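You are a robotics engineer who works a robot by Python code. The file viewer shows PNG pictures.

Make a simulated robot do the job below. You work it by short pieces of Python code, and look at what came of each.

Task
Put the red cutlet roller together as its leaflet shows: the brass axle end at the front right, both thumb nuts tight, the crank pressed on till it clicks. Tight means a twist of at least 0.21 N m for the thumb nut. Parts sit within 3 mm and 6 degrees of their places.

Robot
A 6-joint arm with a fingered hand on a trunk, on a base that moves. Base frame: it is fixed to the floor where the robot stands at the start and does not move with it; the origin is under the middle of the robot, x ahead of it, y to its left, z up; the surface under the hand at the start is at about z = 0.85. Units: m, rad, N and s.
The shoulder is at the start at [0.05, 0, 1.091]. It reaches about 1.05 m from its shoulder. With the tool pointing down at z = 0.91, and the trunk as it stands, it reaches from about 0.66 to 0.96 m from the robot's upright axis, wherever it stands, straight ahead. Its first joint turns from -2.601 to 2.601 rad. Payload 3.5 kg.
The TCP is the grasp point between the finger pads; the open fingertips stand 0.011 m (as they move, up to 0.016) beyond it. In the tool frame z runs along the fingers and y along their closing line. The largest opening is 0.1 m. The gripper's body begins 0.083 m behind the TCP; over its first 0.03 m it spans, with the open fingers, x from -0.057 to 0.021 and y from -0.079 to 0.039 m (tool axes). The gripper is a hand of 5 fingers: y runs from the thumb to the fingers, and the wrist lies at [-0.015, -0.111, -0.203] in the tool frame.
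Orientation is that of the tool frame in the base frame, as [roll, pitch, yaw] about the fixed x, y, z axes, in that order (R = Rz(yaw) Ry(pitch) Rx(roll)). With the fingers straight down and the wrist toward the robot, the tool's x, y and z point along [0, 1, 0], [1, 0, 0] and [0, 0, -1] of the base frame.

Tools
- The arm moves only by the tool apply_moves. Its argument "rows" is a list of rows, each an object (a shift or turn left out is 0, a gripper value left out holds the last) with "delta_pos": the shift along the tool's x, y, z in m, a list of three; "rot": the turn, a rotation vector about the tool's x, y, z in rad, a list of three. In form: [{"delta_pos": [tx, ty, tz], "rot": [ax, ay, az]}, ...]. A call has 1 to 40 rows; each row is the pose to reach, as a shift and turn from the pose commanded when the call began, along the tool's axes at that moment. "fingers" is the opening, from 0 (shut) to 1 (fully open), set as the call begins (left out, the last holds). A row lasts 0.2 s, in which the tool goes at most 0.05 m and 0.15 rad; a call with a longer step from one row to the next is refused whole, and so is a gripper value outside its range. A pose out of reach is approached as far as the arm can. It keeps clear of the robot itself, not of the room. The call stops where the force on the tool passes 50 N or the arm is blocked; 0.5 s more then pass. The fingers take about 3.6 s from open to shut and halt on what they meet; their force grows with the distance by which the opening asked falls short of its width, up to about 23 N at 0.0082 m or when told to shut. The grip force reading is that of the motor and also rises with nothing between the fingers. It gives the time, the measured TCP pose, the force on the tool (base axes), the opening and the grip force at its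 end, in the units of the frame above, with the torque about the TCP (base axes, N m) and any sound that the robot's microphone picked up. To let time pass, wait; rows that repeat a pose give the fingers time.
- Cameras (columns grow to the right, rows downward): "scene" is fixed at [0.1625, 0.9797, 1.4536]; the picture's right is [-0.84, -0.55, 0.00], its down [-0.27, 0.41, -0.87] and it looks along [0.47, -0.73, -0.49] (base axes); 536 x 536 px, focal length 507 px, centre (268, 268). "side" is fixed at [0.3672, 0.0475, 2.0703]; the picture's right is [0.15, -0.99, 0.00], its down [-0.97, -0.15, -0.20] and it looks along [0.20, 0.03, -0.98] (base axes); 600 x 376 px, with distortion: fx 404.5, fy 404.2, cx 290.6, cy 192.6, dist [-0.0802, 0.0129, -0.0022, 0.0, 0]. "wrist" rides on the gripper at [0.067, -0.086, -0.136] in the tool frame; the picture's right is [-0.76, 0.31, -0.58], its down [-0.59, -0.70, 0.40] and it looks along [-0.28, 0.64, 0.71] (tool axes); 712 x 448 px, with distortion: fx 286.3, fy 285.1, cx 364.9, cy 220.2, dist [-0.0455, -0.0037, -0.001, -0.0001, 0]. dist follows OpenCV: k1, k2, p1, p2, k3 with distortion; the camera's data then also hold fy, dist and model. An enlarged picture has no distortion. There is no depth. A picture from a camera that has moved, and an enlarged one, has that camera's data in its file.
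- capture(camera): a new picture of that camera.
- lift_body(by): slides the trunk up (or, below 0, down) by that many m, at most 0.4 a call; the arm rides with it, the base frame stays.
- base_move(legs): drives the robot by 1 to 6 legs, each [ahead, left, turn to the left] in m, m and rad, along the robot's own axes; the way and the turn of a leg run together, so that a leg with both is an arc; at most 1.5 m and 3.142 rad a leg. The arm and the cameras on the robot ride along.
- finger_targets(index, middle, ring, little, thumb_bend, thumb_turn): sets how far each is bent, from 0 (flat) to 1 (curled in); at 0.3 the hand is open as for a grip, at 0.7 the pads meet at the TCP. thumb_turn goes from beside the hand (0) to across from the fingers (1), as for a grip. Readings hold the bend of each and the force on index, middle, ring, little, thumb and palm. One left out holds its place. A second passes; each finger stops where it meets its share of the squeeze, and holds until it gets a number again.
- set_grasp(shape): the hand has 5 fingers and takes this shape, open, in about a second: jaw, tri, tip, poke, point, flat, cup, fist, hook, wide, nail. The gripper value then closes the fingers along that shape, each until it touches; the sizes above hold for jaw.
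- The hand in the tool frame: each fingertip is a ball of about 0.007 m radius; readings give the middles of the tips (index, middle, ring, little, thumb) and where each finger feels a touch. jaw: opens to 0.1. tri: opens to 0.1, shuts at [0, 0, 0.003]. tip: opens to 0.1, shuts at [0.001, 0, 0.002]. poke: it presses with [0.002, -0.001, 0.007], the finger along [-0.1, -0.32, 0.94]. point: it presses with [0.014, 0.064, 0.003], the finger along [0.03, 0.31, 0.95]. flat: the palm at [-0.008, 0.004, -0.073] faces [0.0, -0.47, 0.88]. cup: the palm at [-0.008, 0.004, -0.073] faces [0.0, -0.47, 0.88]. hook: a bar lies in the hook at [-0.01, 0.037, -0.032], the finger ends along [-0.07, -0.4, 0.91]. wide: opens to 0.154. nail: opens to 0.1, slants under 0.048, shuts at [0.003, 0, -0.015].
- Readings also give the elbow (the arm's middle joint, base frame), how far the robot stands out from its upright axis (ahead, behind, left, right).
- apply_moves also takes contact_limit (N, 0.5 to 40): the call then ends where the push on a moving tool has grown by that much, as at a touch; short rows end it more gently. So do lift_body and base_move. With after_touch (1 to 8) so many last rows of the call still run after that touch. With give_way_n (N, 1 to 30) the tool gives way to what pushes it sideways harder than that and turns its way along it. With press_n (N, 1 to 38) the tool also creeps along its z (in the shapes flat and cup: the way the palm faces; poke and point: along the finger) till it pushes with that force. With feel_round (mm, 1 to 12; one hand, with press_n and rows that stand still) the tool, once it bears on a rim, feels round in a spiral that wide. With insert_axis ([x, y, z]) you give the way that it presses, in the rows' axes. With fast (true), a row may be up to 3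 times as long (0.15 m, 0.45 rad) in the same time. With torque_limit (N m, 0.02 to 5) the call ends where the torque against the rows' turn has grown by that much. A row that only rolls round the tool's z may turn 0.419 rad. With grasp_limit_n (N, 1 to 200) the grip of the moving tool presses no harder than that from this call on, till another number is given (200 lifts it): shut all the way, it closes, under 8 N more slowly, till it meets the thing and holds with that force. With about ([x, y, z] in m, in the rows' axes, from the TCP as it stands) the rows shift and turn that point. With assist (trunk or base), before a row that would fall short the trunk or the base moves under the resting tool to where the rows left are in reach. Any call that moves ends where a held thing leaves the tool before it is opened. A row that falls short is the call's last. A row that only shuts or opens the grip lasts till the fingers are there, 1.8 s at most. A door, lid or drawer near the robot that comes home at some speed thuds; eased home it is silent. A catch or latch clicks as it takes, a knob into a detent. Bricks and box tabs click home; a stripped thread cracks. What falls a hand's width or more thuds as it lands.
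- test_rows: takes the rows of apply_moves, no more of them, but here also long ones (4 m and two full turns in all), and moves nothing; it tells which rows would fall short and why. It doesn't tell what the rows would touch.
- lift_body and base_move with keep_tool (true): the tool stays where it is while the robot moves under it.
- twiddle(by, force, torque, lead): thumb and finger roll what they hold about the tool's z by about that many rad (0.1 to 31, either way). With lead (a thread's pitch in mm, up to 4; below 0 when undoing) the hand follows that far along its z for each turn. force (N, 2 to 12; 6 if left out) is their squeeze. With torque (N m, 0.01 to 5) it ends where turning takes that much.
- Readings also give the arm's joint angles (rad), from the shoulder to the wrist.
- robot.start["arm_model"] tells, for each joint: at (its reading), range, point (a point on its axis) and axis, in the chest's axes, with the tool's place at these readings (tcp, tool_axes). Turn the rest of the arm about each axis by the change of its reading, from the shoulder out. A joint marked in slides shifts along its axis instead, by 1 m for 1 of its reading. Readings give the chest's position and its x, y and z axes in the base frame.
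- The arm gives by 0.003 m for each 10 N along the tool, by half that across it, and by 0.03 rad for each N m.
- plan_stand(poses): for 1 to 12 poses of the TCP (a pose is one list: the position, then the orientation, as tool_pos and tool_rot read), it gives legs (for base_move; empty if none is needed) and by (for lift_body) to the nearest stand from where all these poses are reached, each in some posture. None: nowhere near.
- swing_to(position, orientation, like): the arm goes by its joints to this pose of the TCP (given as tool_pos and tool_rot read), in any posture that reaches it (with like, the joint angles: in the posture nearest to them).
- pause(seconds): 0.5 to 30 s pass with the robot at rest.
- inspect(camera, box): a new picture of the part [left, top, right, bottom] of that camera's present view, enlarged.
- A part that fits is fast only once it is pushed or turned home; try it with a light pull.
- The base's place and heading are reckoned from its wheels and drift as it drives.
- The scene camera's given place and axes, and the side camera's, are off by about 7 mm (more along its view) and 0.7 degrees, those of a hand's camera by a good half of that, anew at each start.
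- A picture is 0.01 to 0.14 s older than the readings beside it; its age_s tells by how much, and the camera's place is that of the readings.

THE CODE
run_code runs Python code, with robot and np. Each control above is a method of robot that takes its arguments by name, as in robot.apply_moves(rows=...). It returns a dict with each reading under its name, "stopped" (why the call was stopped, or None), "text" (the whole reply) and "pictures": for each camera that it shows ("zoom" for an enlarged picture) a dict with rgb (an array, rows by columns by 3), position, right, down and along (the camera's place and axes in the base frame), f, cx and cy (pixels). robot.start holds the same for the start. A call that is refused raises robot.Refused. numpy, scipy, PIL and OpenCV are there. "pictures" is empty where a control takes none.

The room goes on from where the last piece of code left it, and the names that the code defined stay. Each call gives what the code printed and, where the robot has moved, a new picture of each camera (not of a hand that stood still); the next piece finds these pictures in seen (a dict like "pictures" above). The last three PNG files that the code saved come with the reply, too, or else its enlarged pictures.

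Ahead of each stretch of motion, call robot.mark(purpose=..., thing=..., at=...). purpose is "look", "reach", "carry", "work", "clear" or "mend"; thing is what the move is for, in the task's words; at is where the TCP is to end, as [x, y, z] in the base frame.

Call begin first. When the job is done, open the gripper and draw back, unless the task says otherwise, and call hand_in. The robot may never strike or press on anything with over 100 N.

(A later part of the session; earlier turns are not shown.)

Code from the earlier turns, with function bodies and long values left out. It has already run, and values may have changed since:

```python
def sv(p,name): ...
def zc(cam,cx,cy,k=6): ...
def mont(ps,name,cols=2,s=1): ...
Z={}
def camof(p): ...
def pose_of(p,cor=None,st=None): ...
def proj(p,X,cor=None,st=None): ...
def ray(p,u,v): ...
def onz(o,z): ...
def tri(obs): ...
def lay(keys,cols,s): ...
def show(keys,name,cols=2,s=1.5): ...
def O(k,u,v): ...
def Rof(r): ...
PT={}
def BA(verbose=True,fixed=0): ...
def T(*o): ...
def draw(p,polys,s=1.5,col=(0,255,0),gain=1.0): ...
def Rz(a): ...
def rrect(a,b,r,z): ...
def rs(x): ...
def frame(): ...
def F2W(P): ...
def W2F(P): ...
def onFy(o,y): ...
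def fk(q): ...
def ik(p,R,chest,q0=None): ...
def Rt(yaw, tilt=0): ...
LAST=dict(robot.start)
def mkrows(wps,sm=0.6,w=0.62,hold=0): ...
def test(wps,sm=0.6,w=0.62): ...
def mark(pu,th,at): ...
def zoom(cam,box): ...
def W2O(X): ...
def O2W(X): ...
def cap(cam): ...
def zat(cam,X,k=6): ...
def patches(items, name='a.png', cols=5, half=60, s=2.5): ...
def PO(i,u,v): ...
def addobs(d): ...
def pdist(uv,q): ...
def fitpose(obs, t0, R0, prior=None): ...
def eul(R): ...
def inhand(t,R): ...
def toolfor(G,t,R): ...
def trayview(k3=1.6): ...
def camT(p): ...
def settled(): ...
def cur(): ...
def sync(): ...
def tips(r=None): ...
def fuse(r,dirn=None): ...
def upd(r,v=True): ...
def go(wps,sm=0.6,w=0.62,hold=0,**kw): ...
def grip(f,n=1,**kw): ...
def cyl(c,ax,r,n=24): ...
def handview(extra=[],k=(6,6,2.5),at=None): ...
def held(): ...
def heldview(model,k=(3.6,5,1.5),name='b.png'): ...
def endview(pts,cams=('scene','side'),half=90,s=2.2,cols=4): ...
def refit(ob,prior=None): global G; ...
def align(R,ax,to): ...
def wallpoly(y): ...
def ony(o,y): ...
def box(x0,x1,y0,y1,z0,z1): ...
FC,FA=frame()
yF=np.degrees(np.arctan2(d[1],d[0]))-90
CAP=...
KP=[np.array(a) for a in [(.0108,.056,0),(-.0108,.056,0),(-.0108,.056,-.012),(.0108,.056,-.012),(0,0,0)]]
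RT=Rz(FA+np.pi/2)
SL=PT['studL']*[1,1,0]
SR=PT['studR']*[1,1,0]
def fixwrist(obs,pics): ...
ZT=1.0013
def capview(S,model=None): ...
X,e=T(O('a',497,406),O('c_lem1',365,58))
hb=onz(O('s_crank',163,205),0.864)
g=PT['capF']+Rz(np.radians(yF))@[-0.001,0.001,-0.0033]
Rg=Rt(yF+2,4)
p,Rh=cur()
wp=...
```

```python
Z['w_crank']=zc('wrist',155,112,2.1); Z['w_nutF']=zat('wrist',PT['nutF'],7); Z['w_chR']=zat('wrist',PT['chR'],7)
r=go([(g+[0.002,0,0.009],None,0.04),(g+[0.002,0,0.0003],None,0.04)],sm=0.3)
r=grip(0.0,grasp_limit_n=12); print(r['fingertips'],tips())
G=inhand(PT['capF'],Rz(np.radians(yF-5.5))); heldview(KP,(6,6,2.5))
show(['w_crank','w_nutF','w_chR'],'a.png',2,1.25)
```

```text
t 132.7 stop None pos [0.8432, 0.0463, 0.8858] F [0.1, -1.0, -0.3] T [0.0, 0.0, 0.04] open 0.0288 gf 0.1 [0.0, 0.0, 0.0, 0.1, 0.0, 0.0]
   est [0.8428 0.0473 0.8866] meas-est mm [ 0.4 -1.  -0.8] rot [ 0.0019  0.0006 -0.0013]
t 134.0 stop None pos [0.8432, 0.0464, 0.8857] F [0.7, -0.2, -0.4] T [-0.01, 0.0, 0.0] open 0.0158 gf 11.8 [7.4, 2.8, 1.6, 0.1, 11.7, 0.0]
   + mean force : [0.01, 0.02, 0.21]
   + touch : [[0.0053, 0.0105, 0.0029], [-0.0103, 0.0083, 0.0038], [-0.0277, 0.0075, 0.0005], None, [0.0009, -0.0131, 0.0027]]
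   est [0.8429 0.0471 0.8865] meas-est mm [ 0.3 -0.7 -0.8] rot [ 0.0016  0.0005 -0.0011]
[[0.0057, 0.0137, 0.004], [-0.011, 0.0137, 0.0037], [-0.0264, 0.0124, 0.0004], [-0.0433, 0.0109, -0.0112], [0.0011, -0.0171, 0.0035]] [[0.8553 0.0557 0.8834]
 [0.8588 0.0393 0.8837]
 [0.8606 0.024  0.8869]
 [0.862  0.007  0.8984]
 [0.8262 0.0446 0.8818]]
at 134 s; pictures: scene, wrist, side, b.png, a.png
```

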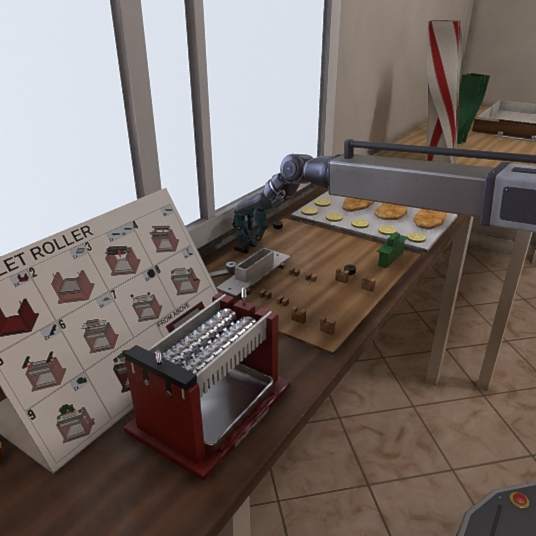

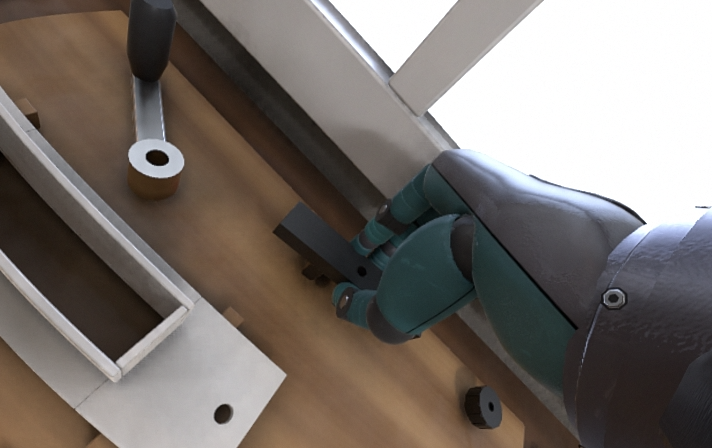

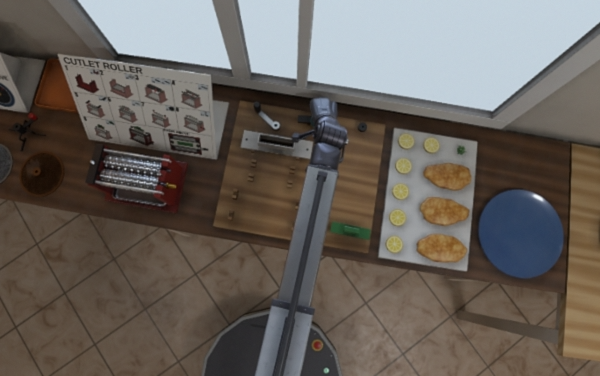

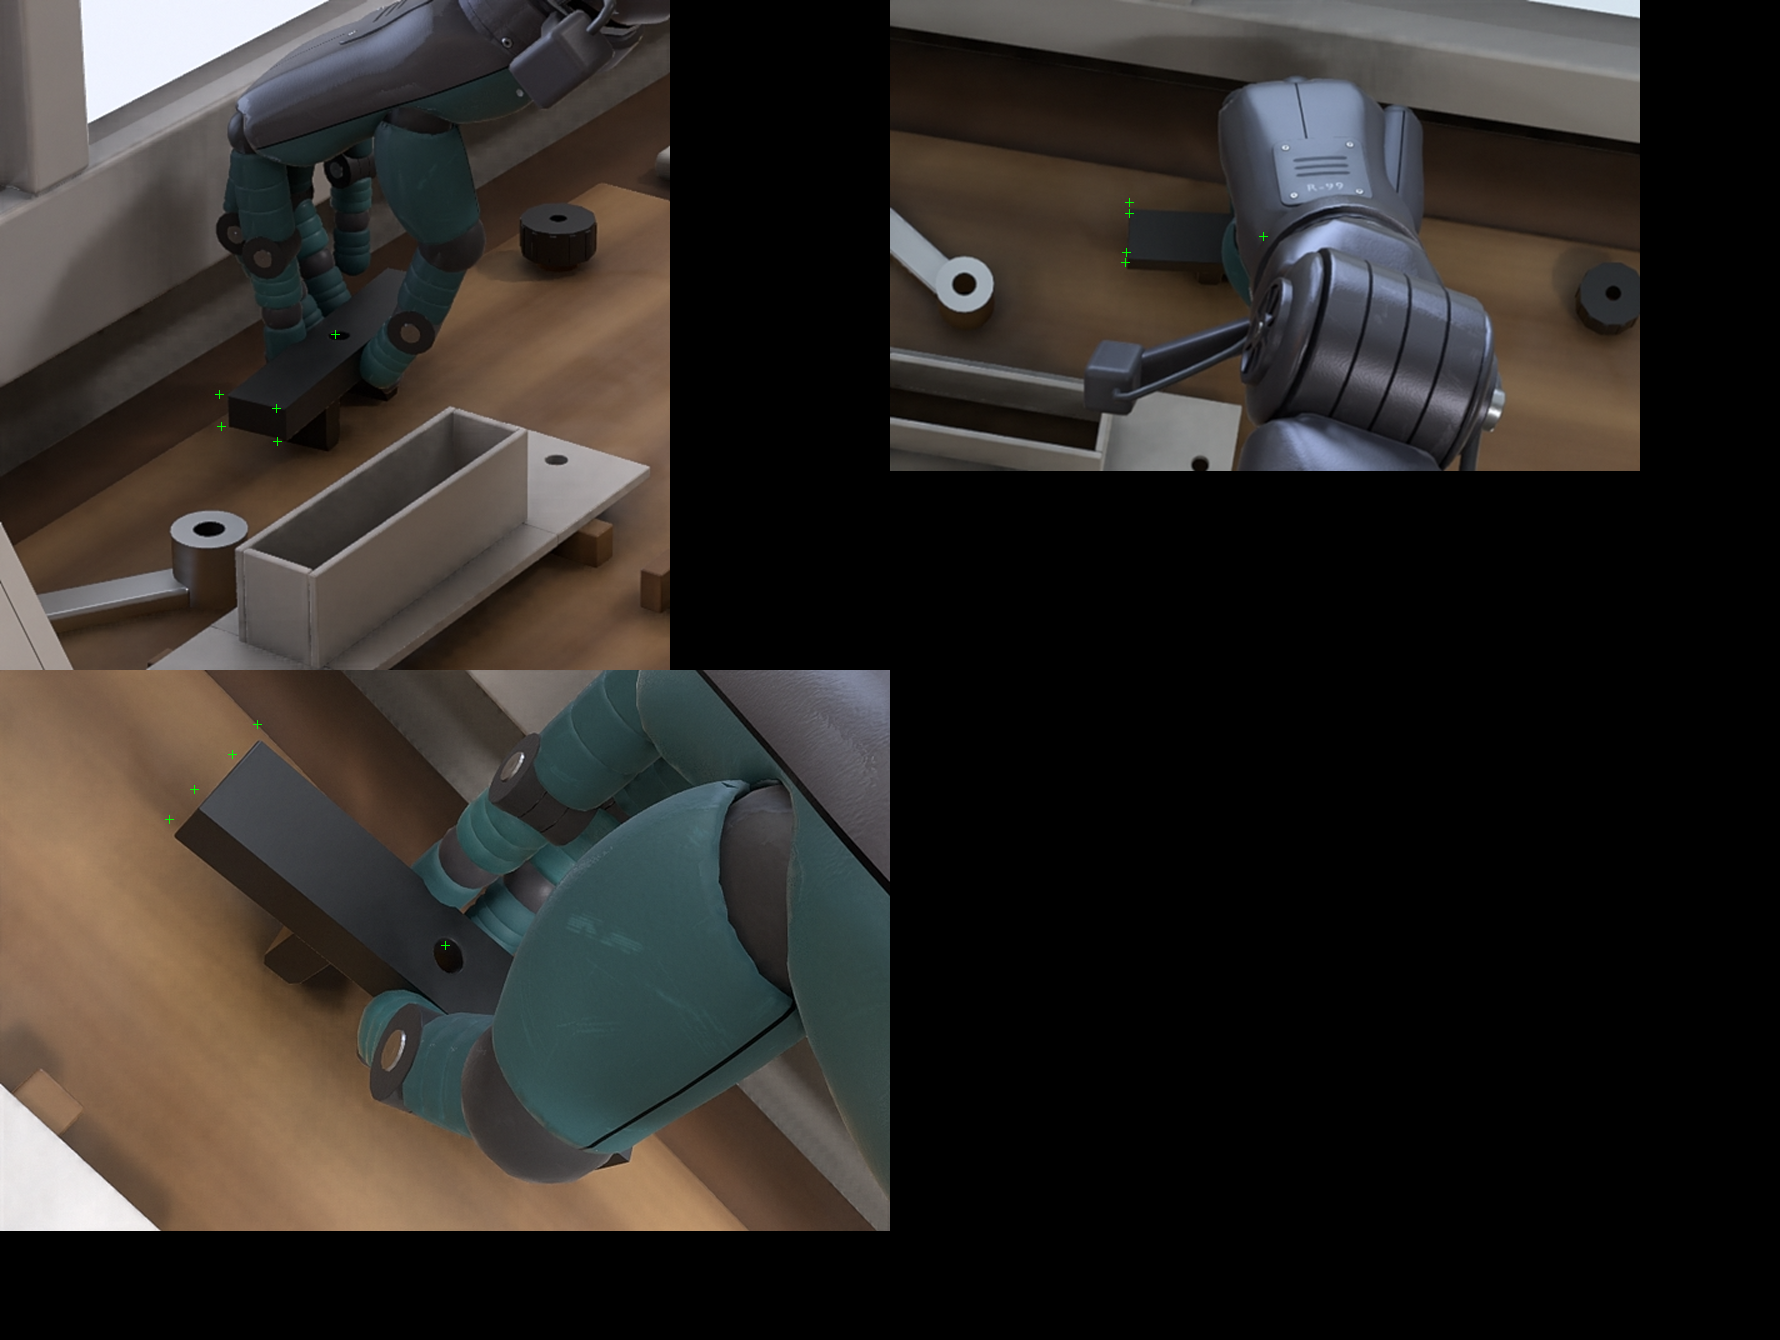

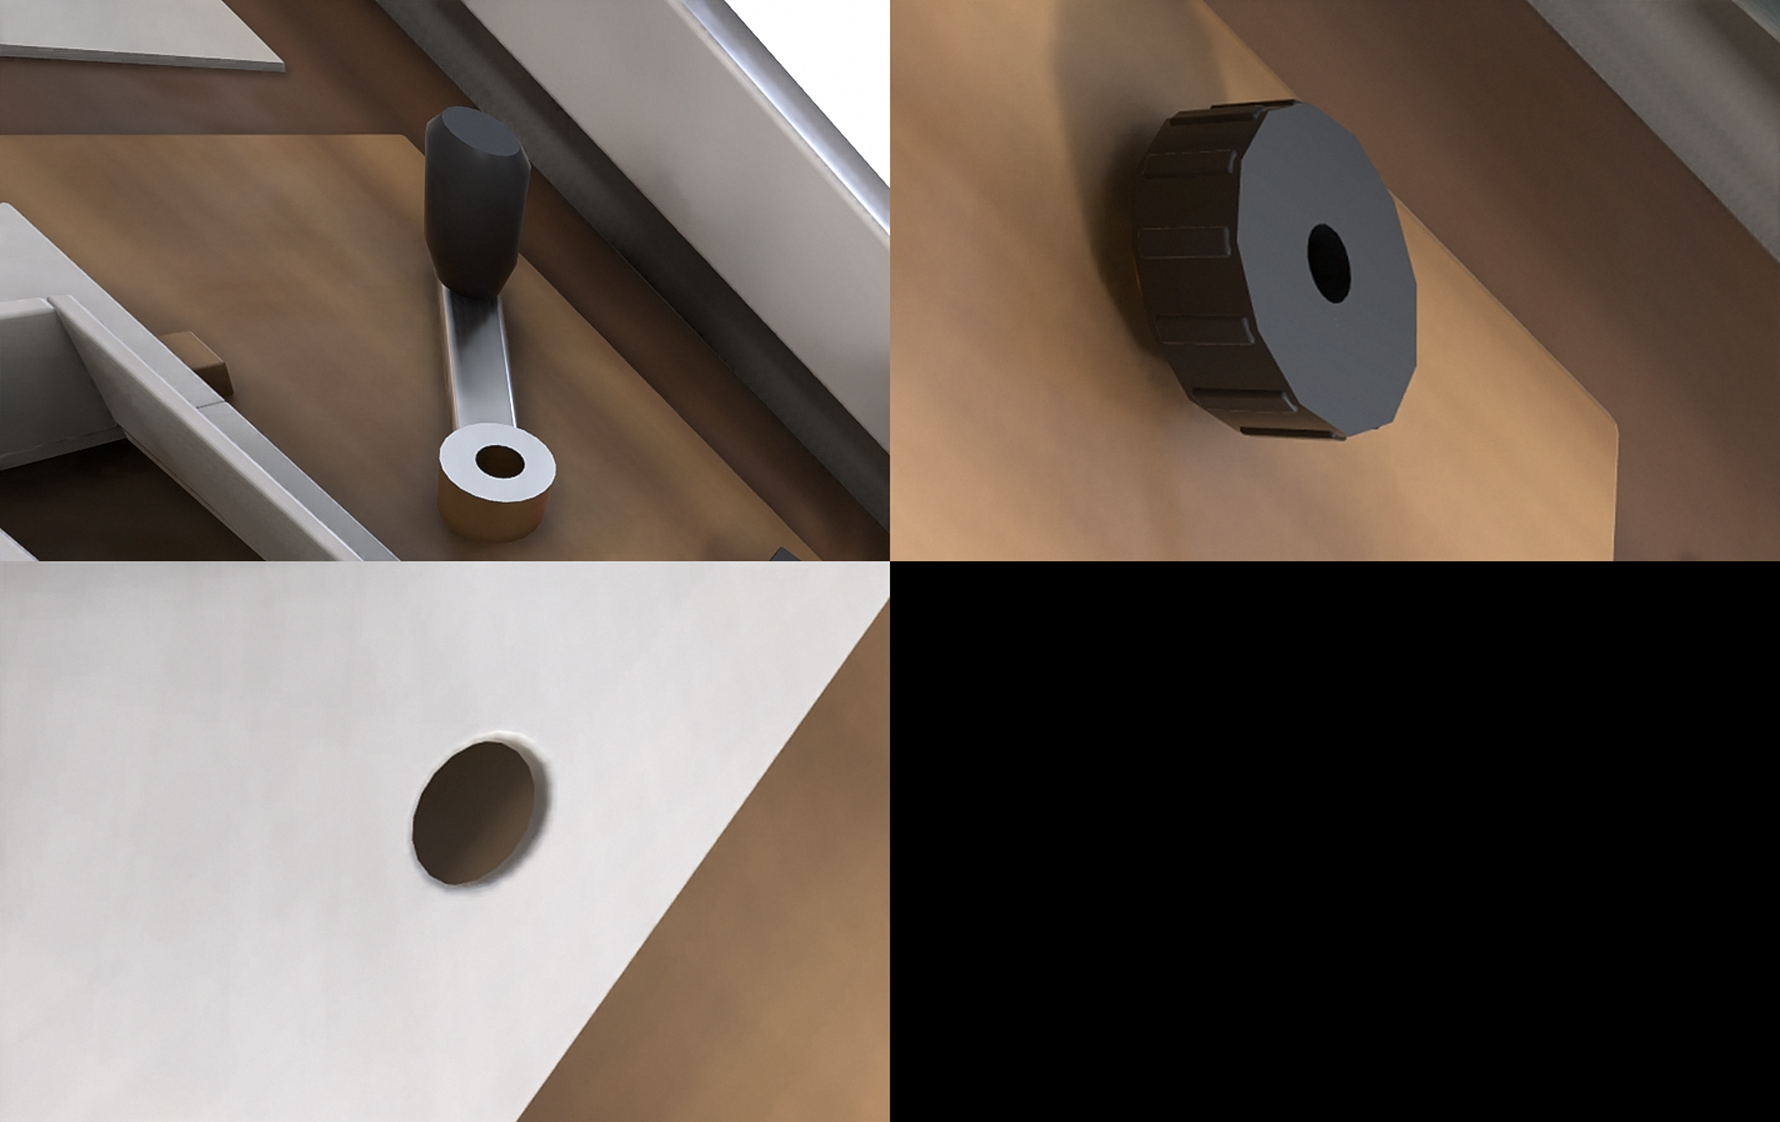

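```python
t,R=refit([(KP[0],O('h2',1129,211)),(KP[1],O('h2',1127,259)),(KP[0],O('h1',229,396)),(KP[3],O('h1',230,427)),(KP[2],O('h1',287,441)),(KP[4],O('h1',340,335))],prior=np.array([1,1,1,15,15,3.]))
mark('carry','far black cap',SR+[0,0,1.011])
p,Rh=cur()
wp=[(p+[-0.004,0,0.03],None,0.06),([0.79,0.065,1.0],None,0.15),([0.62,0.30,1.08],Rt(70,4),0.2),(*toolfor(G,SR+[0,0,1.075],RT),0.15),(*toolfor(G,SR+[0,0,1.052],RT),0.05)]
r=go(wp,sm=0.7)
capview(SR)
```

```text
res mm [ 0.  -0.3 -0.   0.3 -0.1 -0.3 -0.   0.3  0.1  0.1  0.  -0. ]
part in frame [ 0.2714 -0.4822  0.8902] [0.2479 0.213  6.9227]
t 139.5 stop None pos [0.5715, 0.4387, 1.0482] F [0.9, 0.1, -1.0] T [0.0, 0.01, 0.0] open 0.0152 gf 12.3 [7.4, 2.8, 1.5, 0.0, 11.8, 0.0]
   + touch : [[0.0069, 0.0084, 0.003], [-0.011, 0.0074, 0.0049], [-0.0269, 0.0072, -0.0002], None, [0.0, -0.0133, 0.0034]]
   est [0.5716 0.4388 1.0483] meas-est mm [-0.1 -0.1 -0.1] rot [-0.0004 -0.0012  0.0038]
at 139 s; pictures: scene, wrist, side, a.png
```

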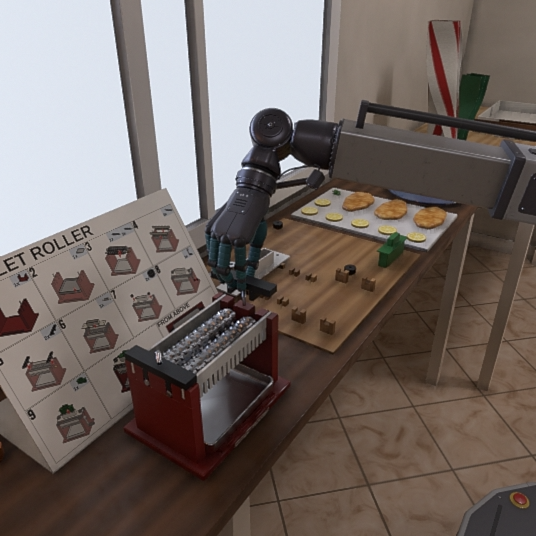

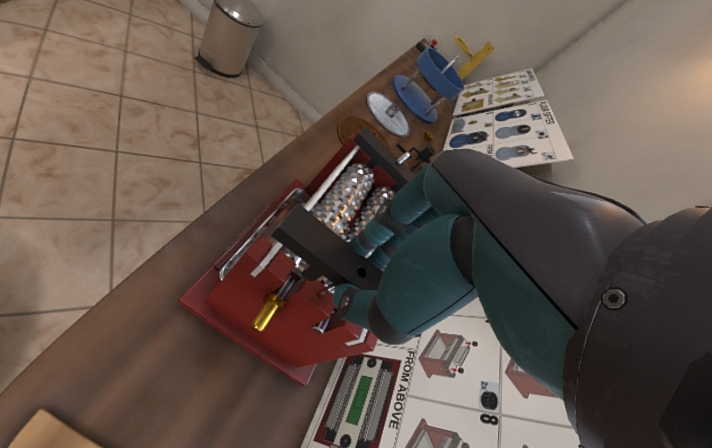

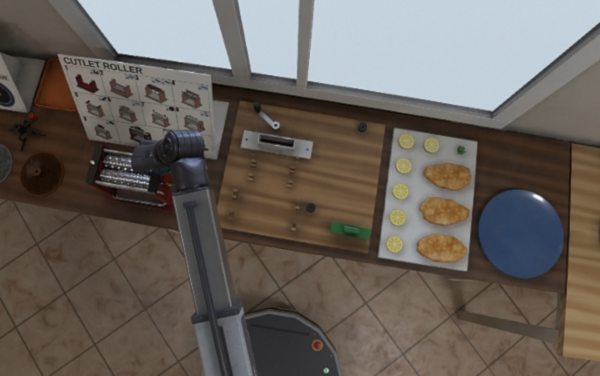

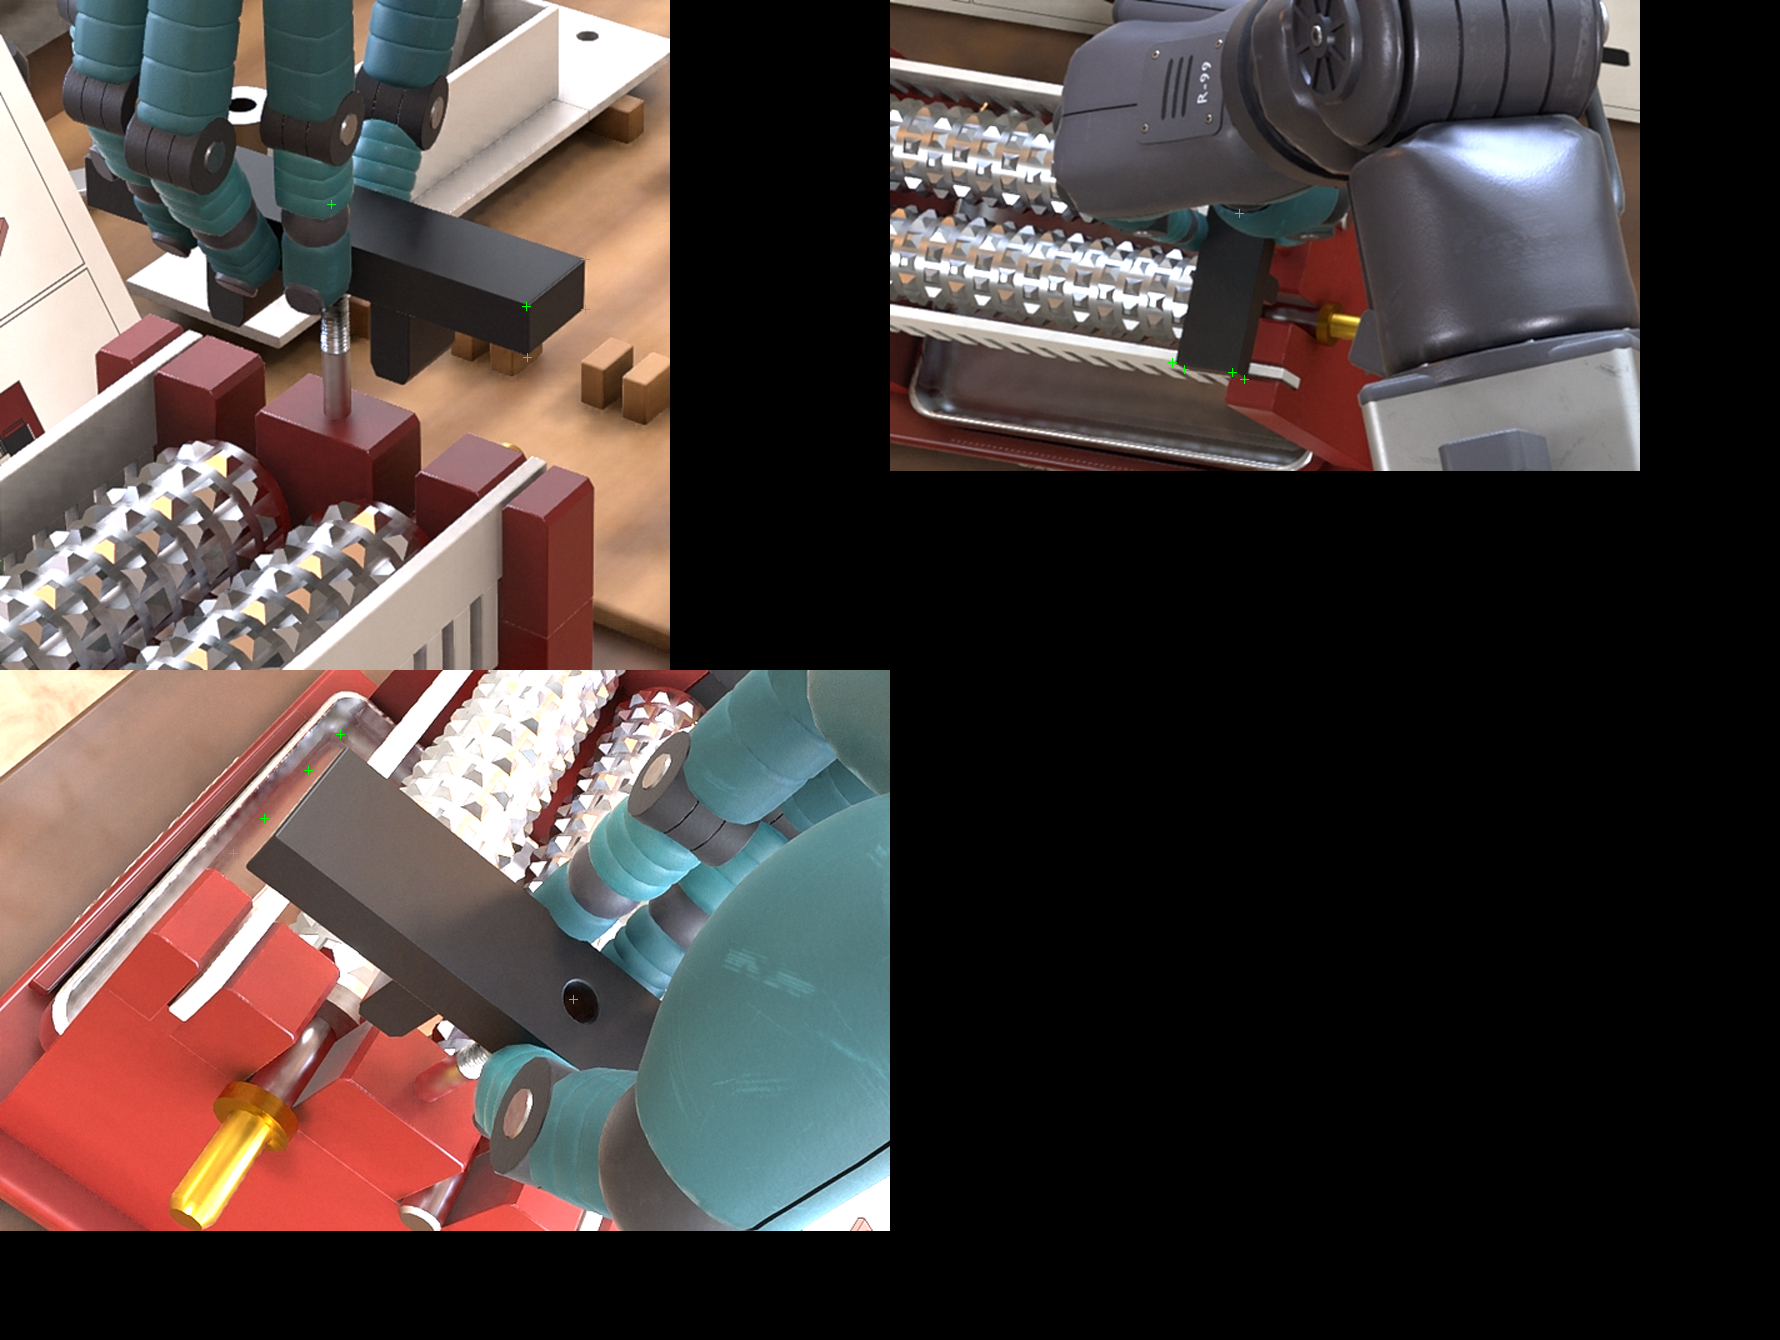

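```python
fixwrist([(F2W([-.0585,-.086,ZT]),O('h3',215,870)),(F2W([-.028,-.086,ZT]),O('h3',334,964)),(F2W([-.028,-.104,ZT]),O('h3',293,1036)),(F2W([.0142,-.104,ZT]),O('h3',463,1167)),(F2W([-.0585,-.104,ZT]),O('h3',158,934))],[])
t,R=refit([(KP[0],O('h2',1177,362)),(KP[0],O('h1',529,304)),(KP[1],O('h1',584,259)),(KP[2],O('h1',584,308)),(KP[3],O('h1',529,354)),((.0108,-.056,-.012),O('h1',88,204)),(KP[0],O('h3',346,746)),(KP[1],O('h3',277,832)),(KP[2],O('h3',247,868)),(KP[4],O('h3',580,1001))],prior=np.array([1,1,1,15,15,15.]))
r=go([(*toolfor(G,SR+[0,0,1.048],RT),0.012),(*toolfor(G,SR+[0,0,1.04],RT),0.012),(*toolfor(G,SR+[0,0,1.018],RT),0.025),(*toolfor(G,SR+[0,0,1.0125],RT),0.012)],sm=0.1,w=0.1,contact_limit=4)
print(W2F(held()[0])); capview(SR)
```

```text
wrist fix [-0.0013 -0.001   0.001   0.0001  0.0009 -0.0005] [-0.  -0.4  1.   0.4 -0.5  0.  -0.1 -0.  -0.4 -0.1]
res mm [-0.4 -0.  -0.3  0.1  0.1 -0.4  0.  -0.2 -0.3  0.3 -0.4 -0.  -0.1  0.  -0.5  0.1 -0.6 -0.2  0.2  0.4]
part in frame [ 0.0007 -0.0947  1.0518] [-0.0817 -0.0667 91.132 ]
t 142.4 stop None pos [0.5708, 0.4396, 1.0084] F [0.7, 0.4, 1.3] T [-0.08, 0.02, -0.01] open 0.0152 gf 11.9 [8.0, 2.9, 1.6, 0.1, 12.6, 0.0]
   + touch : [[0.0065, 0.0088, 0.0032], [-0.011, 0.0083, 0.0039], [-0.0275, 0.0062, -0.0004], None, [-0.0002, -0.0128, 0.0033]]
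   est [0.5709 0.4388 1.0089] meas-est mm [-0.1  0.8 -0.5] rot [ 0.0016 -0.0035  0.0023]
[-0.     -0.0947  1.0124]
at 142 s; pictures: scene, wrist, side, a.png
```

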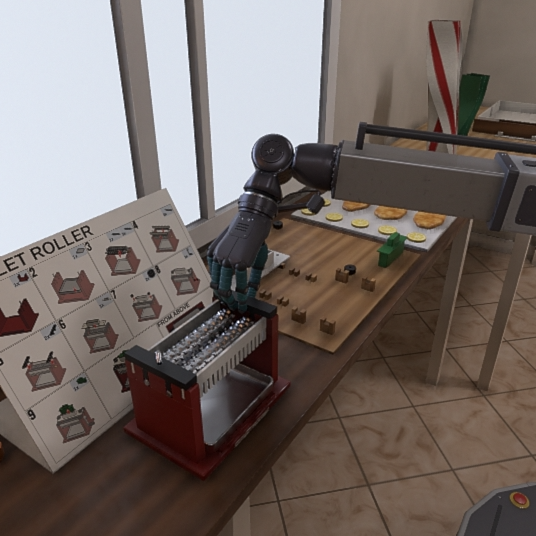

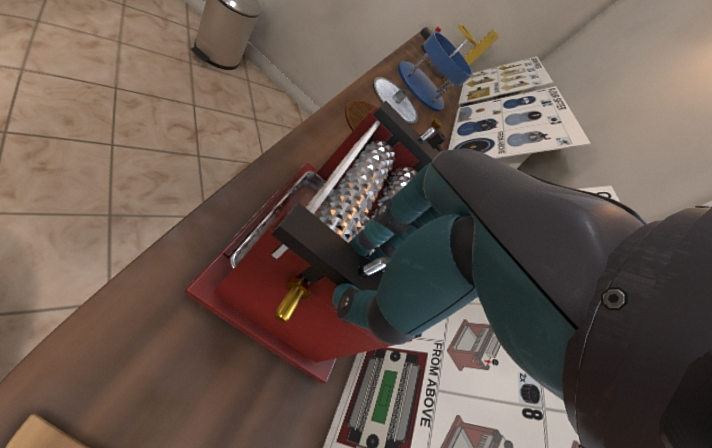

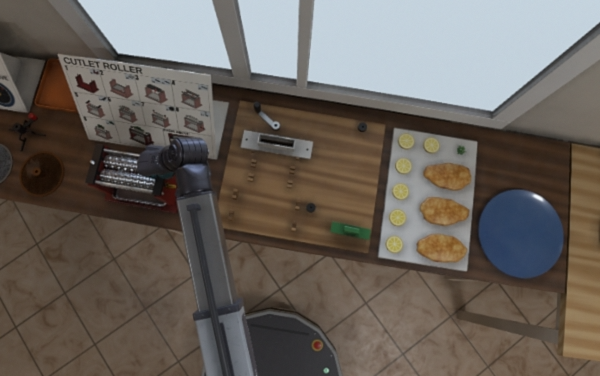

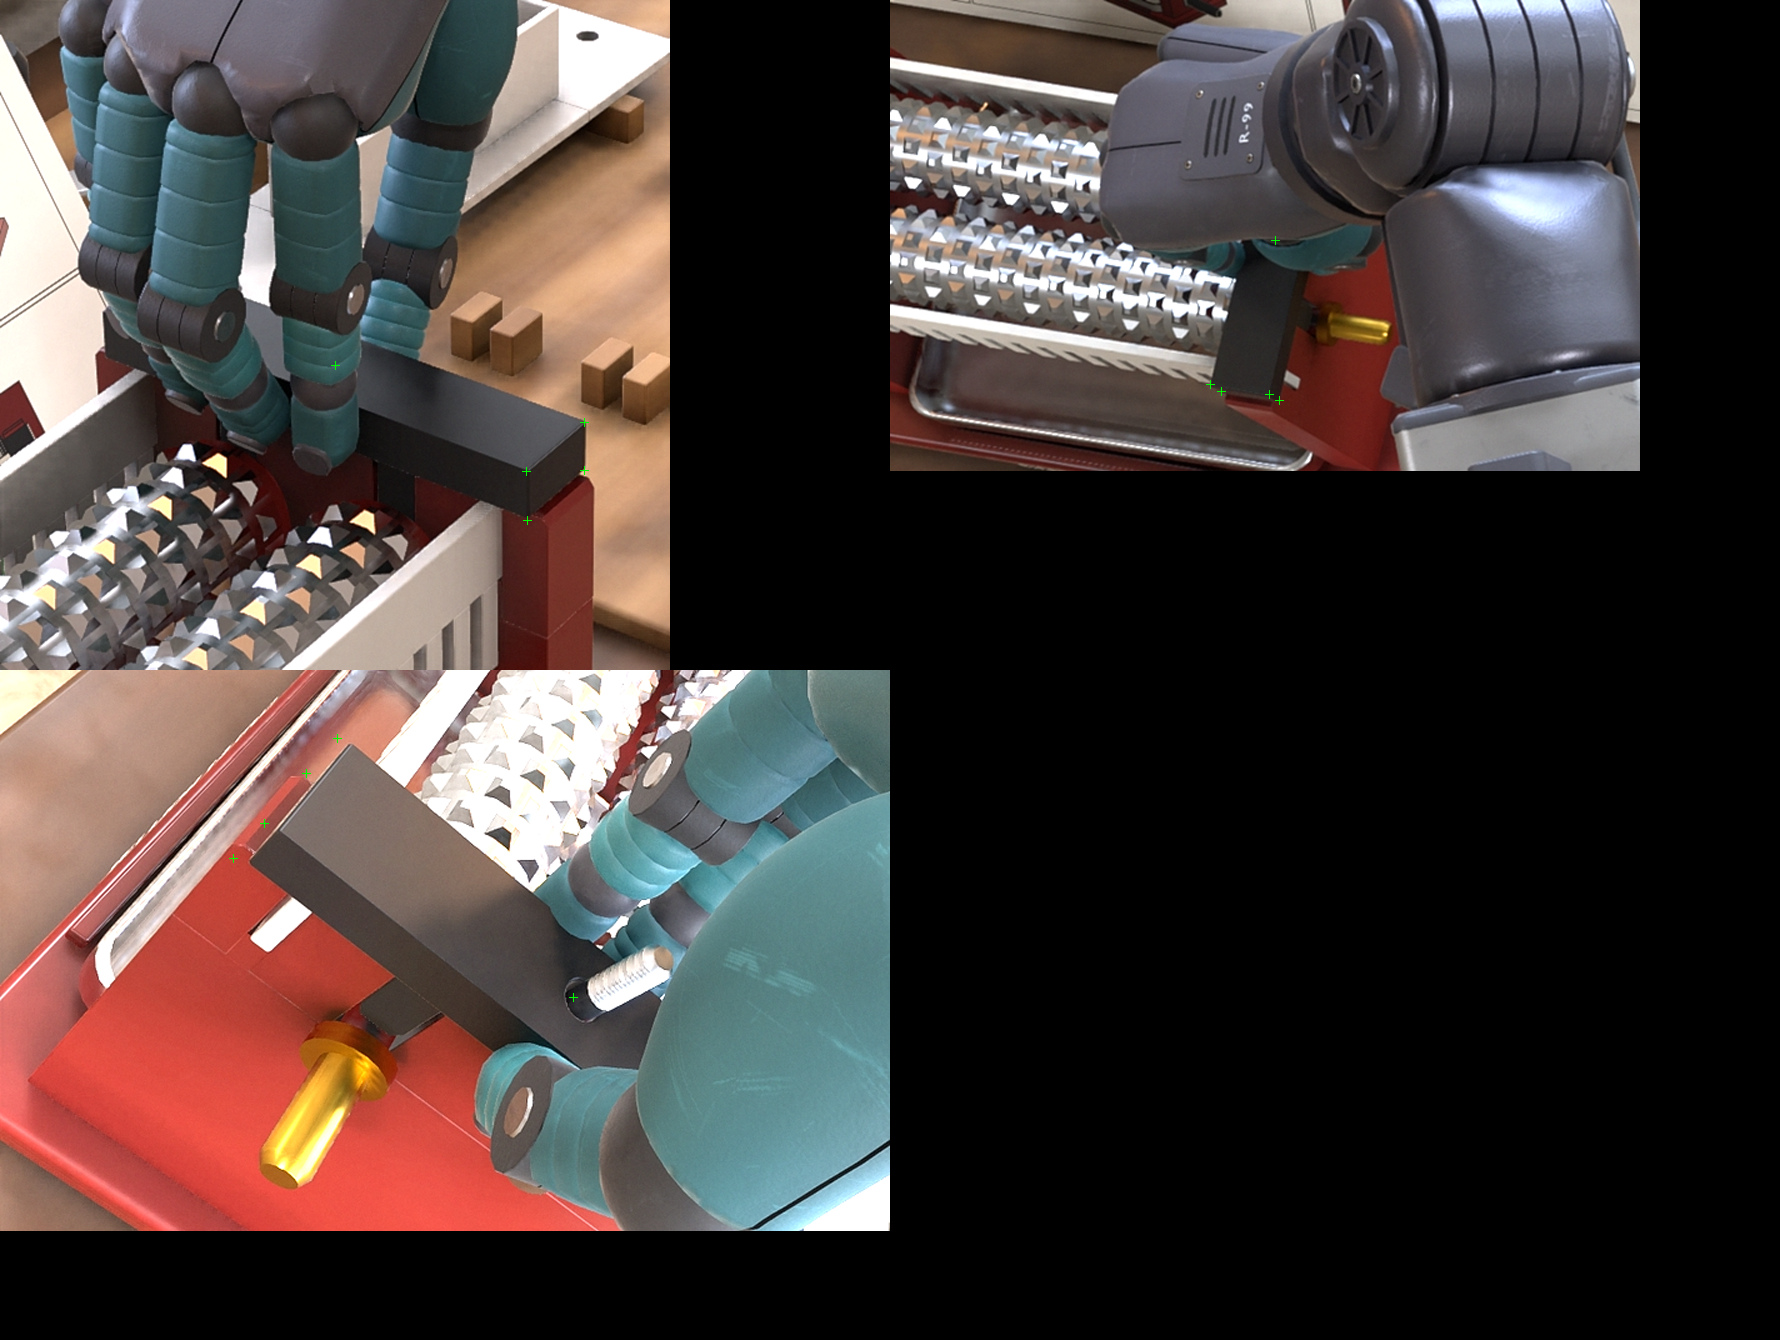

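```python
p,Rh=cur(); mark('clear','far black cap',p+[0,0,0.05])
r=grip(0.31)
CH=(PT['chL']+PT['chR'])/2; d=PT['chL']-PT['chR']; yC=np.degrees(np.arctan2(d[1],d[0]))-90; print(CH,yC,np.linalg.norm(d),np.linalg.norm(SL-SR))
g=CH+[0.001,0.001,0.0285]
mark('reach','feed chute',g)
wp=[(p+[0,0,0.035],None,0.09),([0.578,0.42,1.068],None,0.15),([0.65,0.27,1.04],Rt(45,2)),(g+[0,0,0.06],Rt(yC+2,0)),(g+[0,0,0.025],None,0.12),(g,None,0.05)]
r=go(wp,fingers=0.41)
assert not r['stopped']
r=grip(0.0,grasp_limit_n=14); print(r['fingertips'])
G=inhand(CH,Rz(np.radians(yC)))
HP=[np.array([0,.0949,0]),np.array([0,-.0949,0]),np.array([.0278,.1067,0]),np.array([-.0278,.1067,0])]
print([(PT[n]-CH)@Rz(np.radians(yC)) for n in ['chFL','chNL','chFR','chNR']])
endview(HP)
```

```text
t 143.8 stop None pos [0.5701, 0.4377, 1.0077] F [0.4, -0.1, 0.6] T [0.02, 0.02, -0.01] open 0.0303 gf 0.0 [0.0, 0.1, 0.0, 0.1, 0.0, 0.1]
   + mean force : [0.31, -0.2, 0.59]
   est [0.5708 0.4386 1.0087] meas-est mm [-0.7 -0.9 -1. ] rot [ 0.0014 -0.0029  0.0019]
[0.7477 0.1529 0.8749] -0.9862581719769139 0.18934283126601786 0.1897557123081266
t 149.1 stop None pos [0.7483, 0.1539, 0.9028] F [0.1, -0.2, 1.3] T [-0.01, -0.02, 0.0] open 0.0397 gf 0.1 [0.0, 0.1, 0.0, 0.0, 0.0, 0.0]
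   est [0.7487 0.1539 0.9033] meas-est mm [-0.4 -0.  -0.5] rot [-0.0016  0.006  -0.0005]
t 150.6 stop None pos [0.7483, 0.154, 0.9026] F [0.2, 0.7, -0.3] T [0.0, -0.01, 0.02] open 0.0255 gf 14.7 [7.3, 3.5, 2.4, 0.0, 13.2, 0.0]
   + mean force : [-0.19, 0.0, 0.08]
   + touch : [[0.0059, 0.0152, 0.0042], [-0.011, 0.0124, 0.0045], [-0.0276, 0.0115, 0.0004], None, [0.0007, -0.0161, 0.0012]]
   est [0.7486 0.1539 0.9032] meas-est mm [-0.3  0.1 -0.6] rot [-0.0014  0.0031 -0.0004]
[[0.0061, 0.0192, 0.0035], [-0.0108, 0.018, 0.0038], [-0.0288, 0.0159, 0.0002], [-0.0417, 0.0135, -0.0108], [0.0013, -0.0211, 0.0015]]
[array([0.0274, 0.1076, 0.0001]), array([-0.028 ,  0.1073, -0.0001]), array([ 0.0281, -0.1071, -0.0001]), array([-0.0272, -0.1074, -0.0001])]
[(0, '0'), (1, '1'), (2, '2'), (3, '3'), (4, '0'), (5, '1'), (6, '2'), (7, '3')]
at 151 s; pictures: scene, wrist, side, a.png
```

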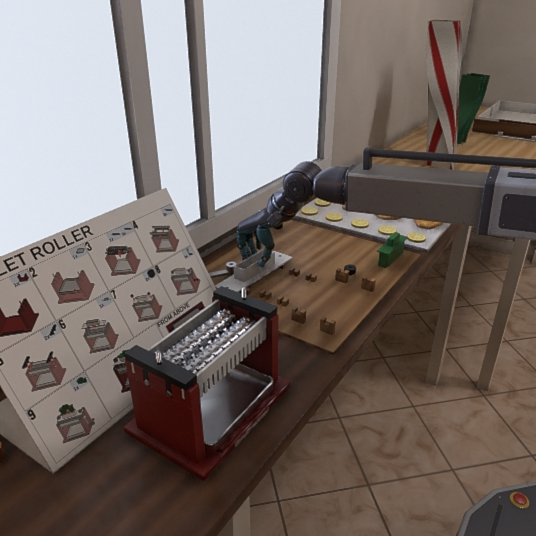

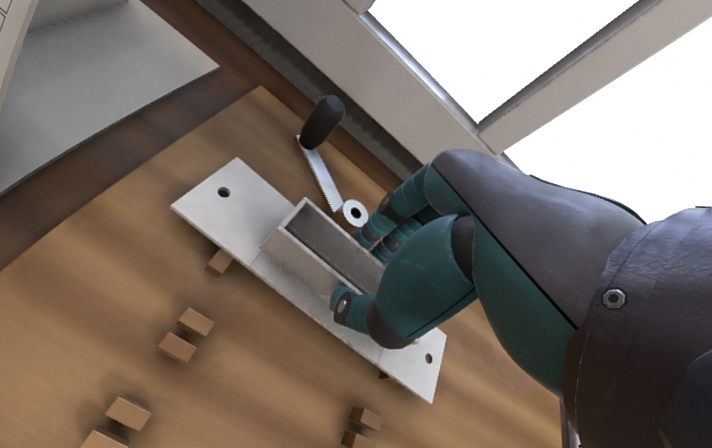

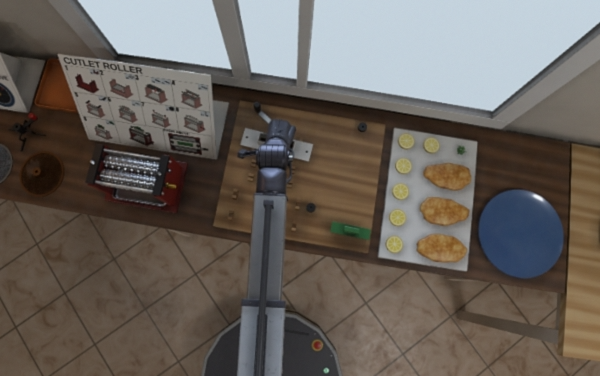

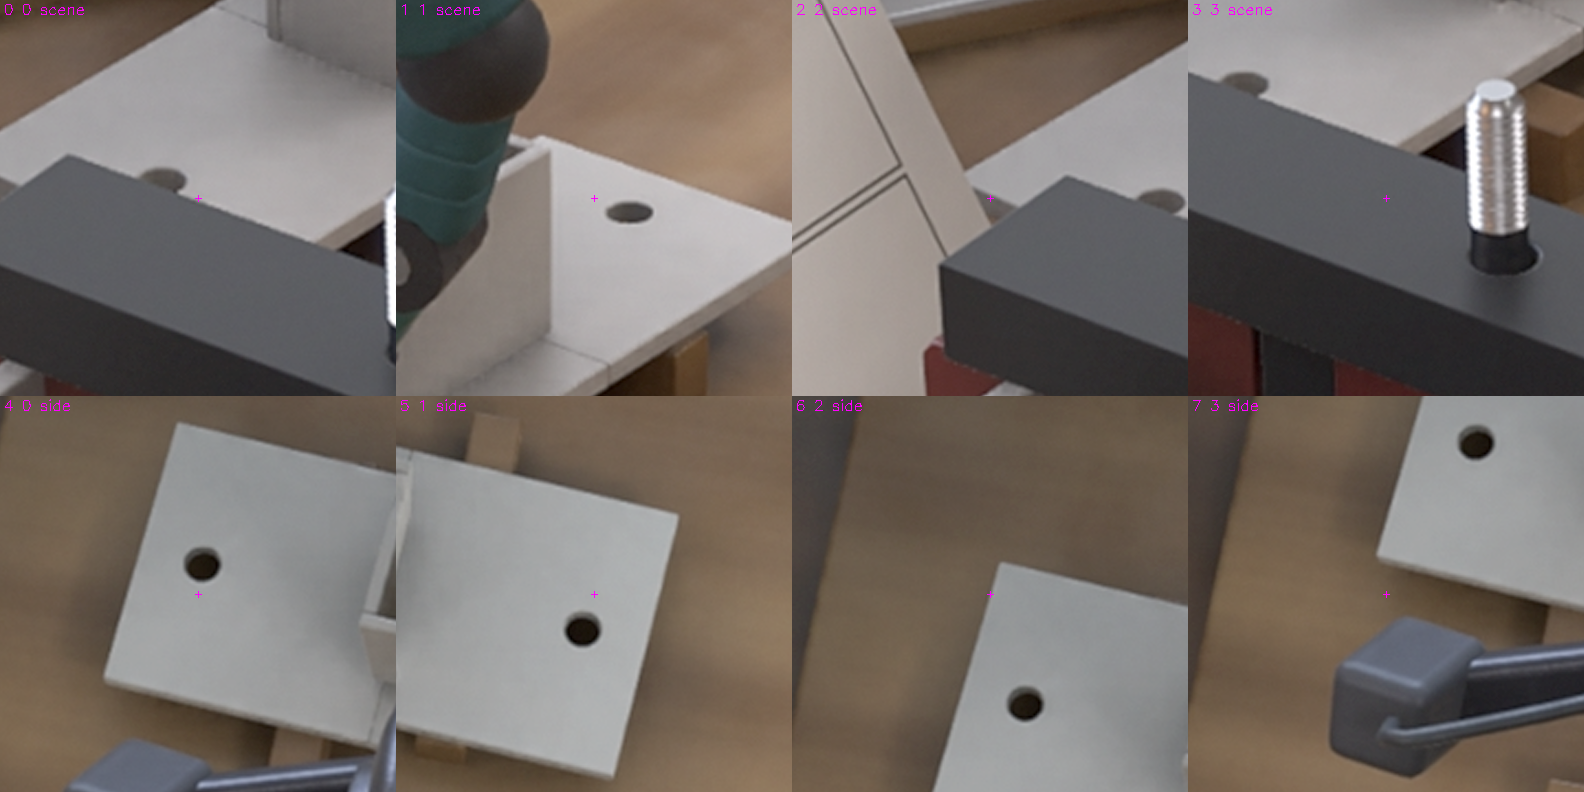

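```python
HP[2][1]=HP[3][1]=0.1074
t,R=refit([(HP[0],PO(0,161,180)),(HP[1],PO(1,629,212)),(HP[0],PO(4,202.5,564)),(HP[1],PO(5,583,629)),(HP[2],PO(6,1000,562)),(HP[3],PO(7,1377,553))],prior=np.array([1,1,1,15,15,3.]))
RT=Rz(FA); mark('carry','feed chute',FC+[0,0,1.045])
p,Rh=cur()
wp=[(p+[0,0,0.03],None,0.06),([0.69,0.16,1.03],None,0.16),(*toolfor(G,[0.60,0.27,1.075],RT),0.18),(*toolfor(G,FC+[0,0,1.07],RT),0.18),(*toolfor(G,FC+[0,0,1.043],RT),0.05)]
r=go(wp,sm=0.7)
endview(HP)
```

```text
res mm [-0.   0.   0.1  0.  -0.2 -0.2  0.1 -0.1  0.2 -0.2 -0.   0.4]
part in frame [ 0.1775 -0.3757  0.8754] [ 0.3028  1.1747 -4.5876]
t 156.5 stop None pos [0.5744, 0.5325, 1.0695] F [-0.5, 0.7, -0.5] T [-0.02, 0.0, -0.04] open 0.0226 gf 14.1 [6.5, 3.0, 3.5, 0.0, 13.2, 0.0]
   + touch : [[0.0076, 0.0138, 0.0044], [-0.0116, 0.011, 0.0039], [-0.0283, 0.0114, 0.0005], None, [-0.0004, -0.0169, 0.0038]]
   est [0.5739 0.5316 1.0706] meas-est mm [ 0.5  0.9 -1.1] rot [ 0.0027 -0.002   0.0057]
[(0, '0'), (1, '1'), (2, '2'), (3, '3'), (4, '0'), (5, '1'), (6, '2'), (7, '3')]
at 157 s; pictures: scene, wrist, side, a.png
```

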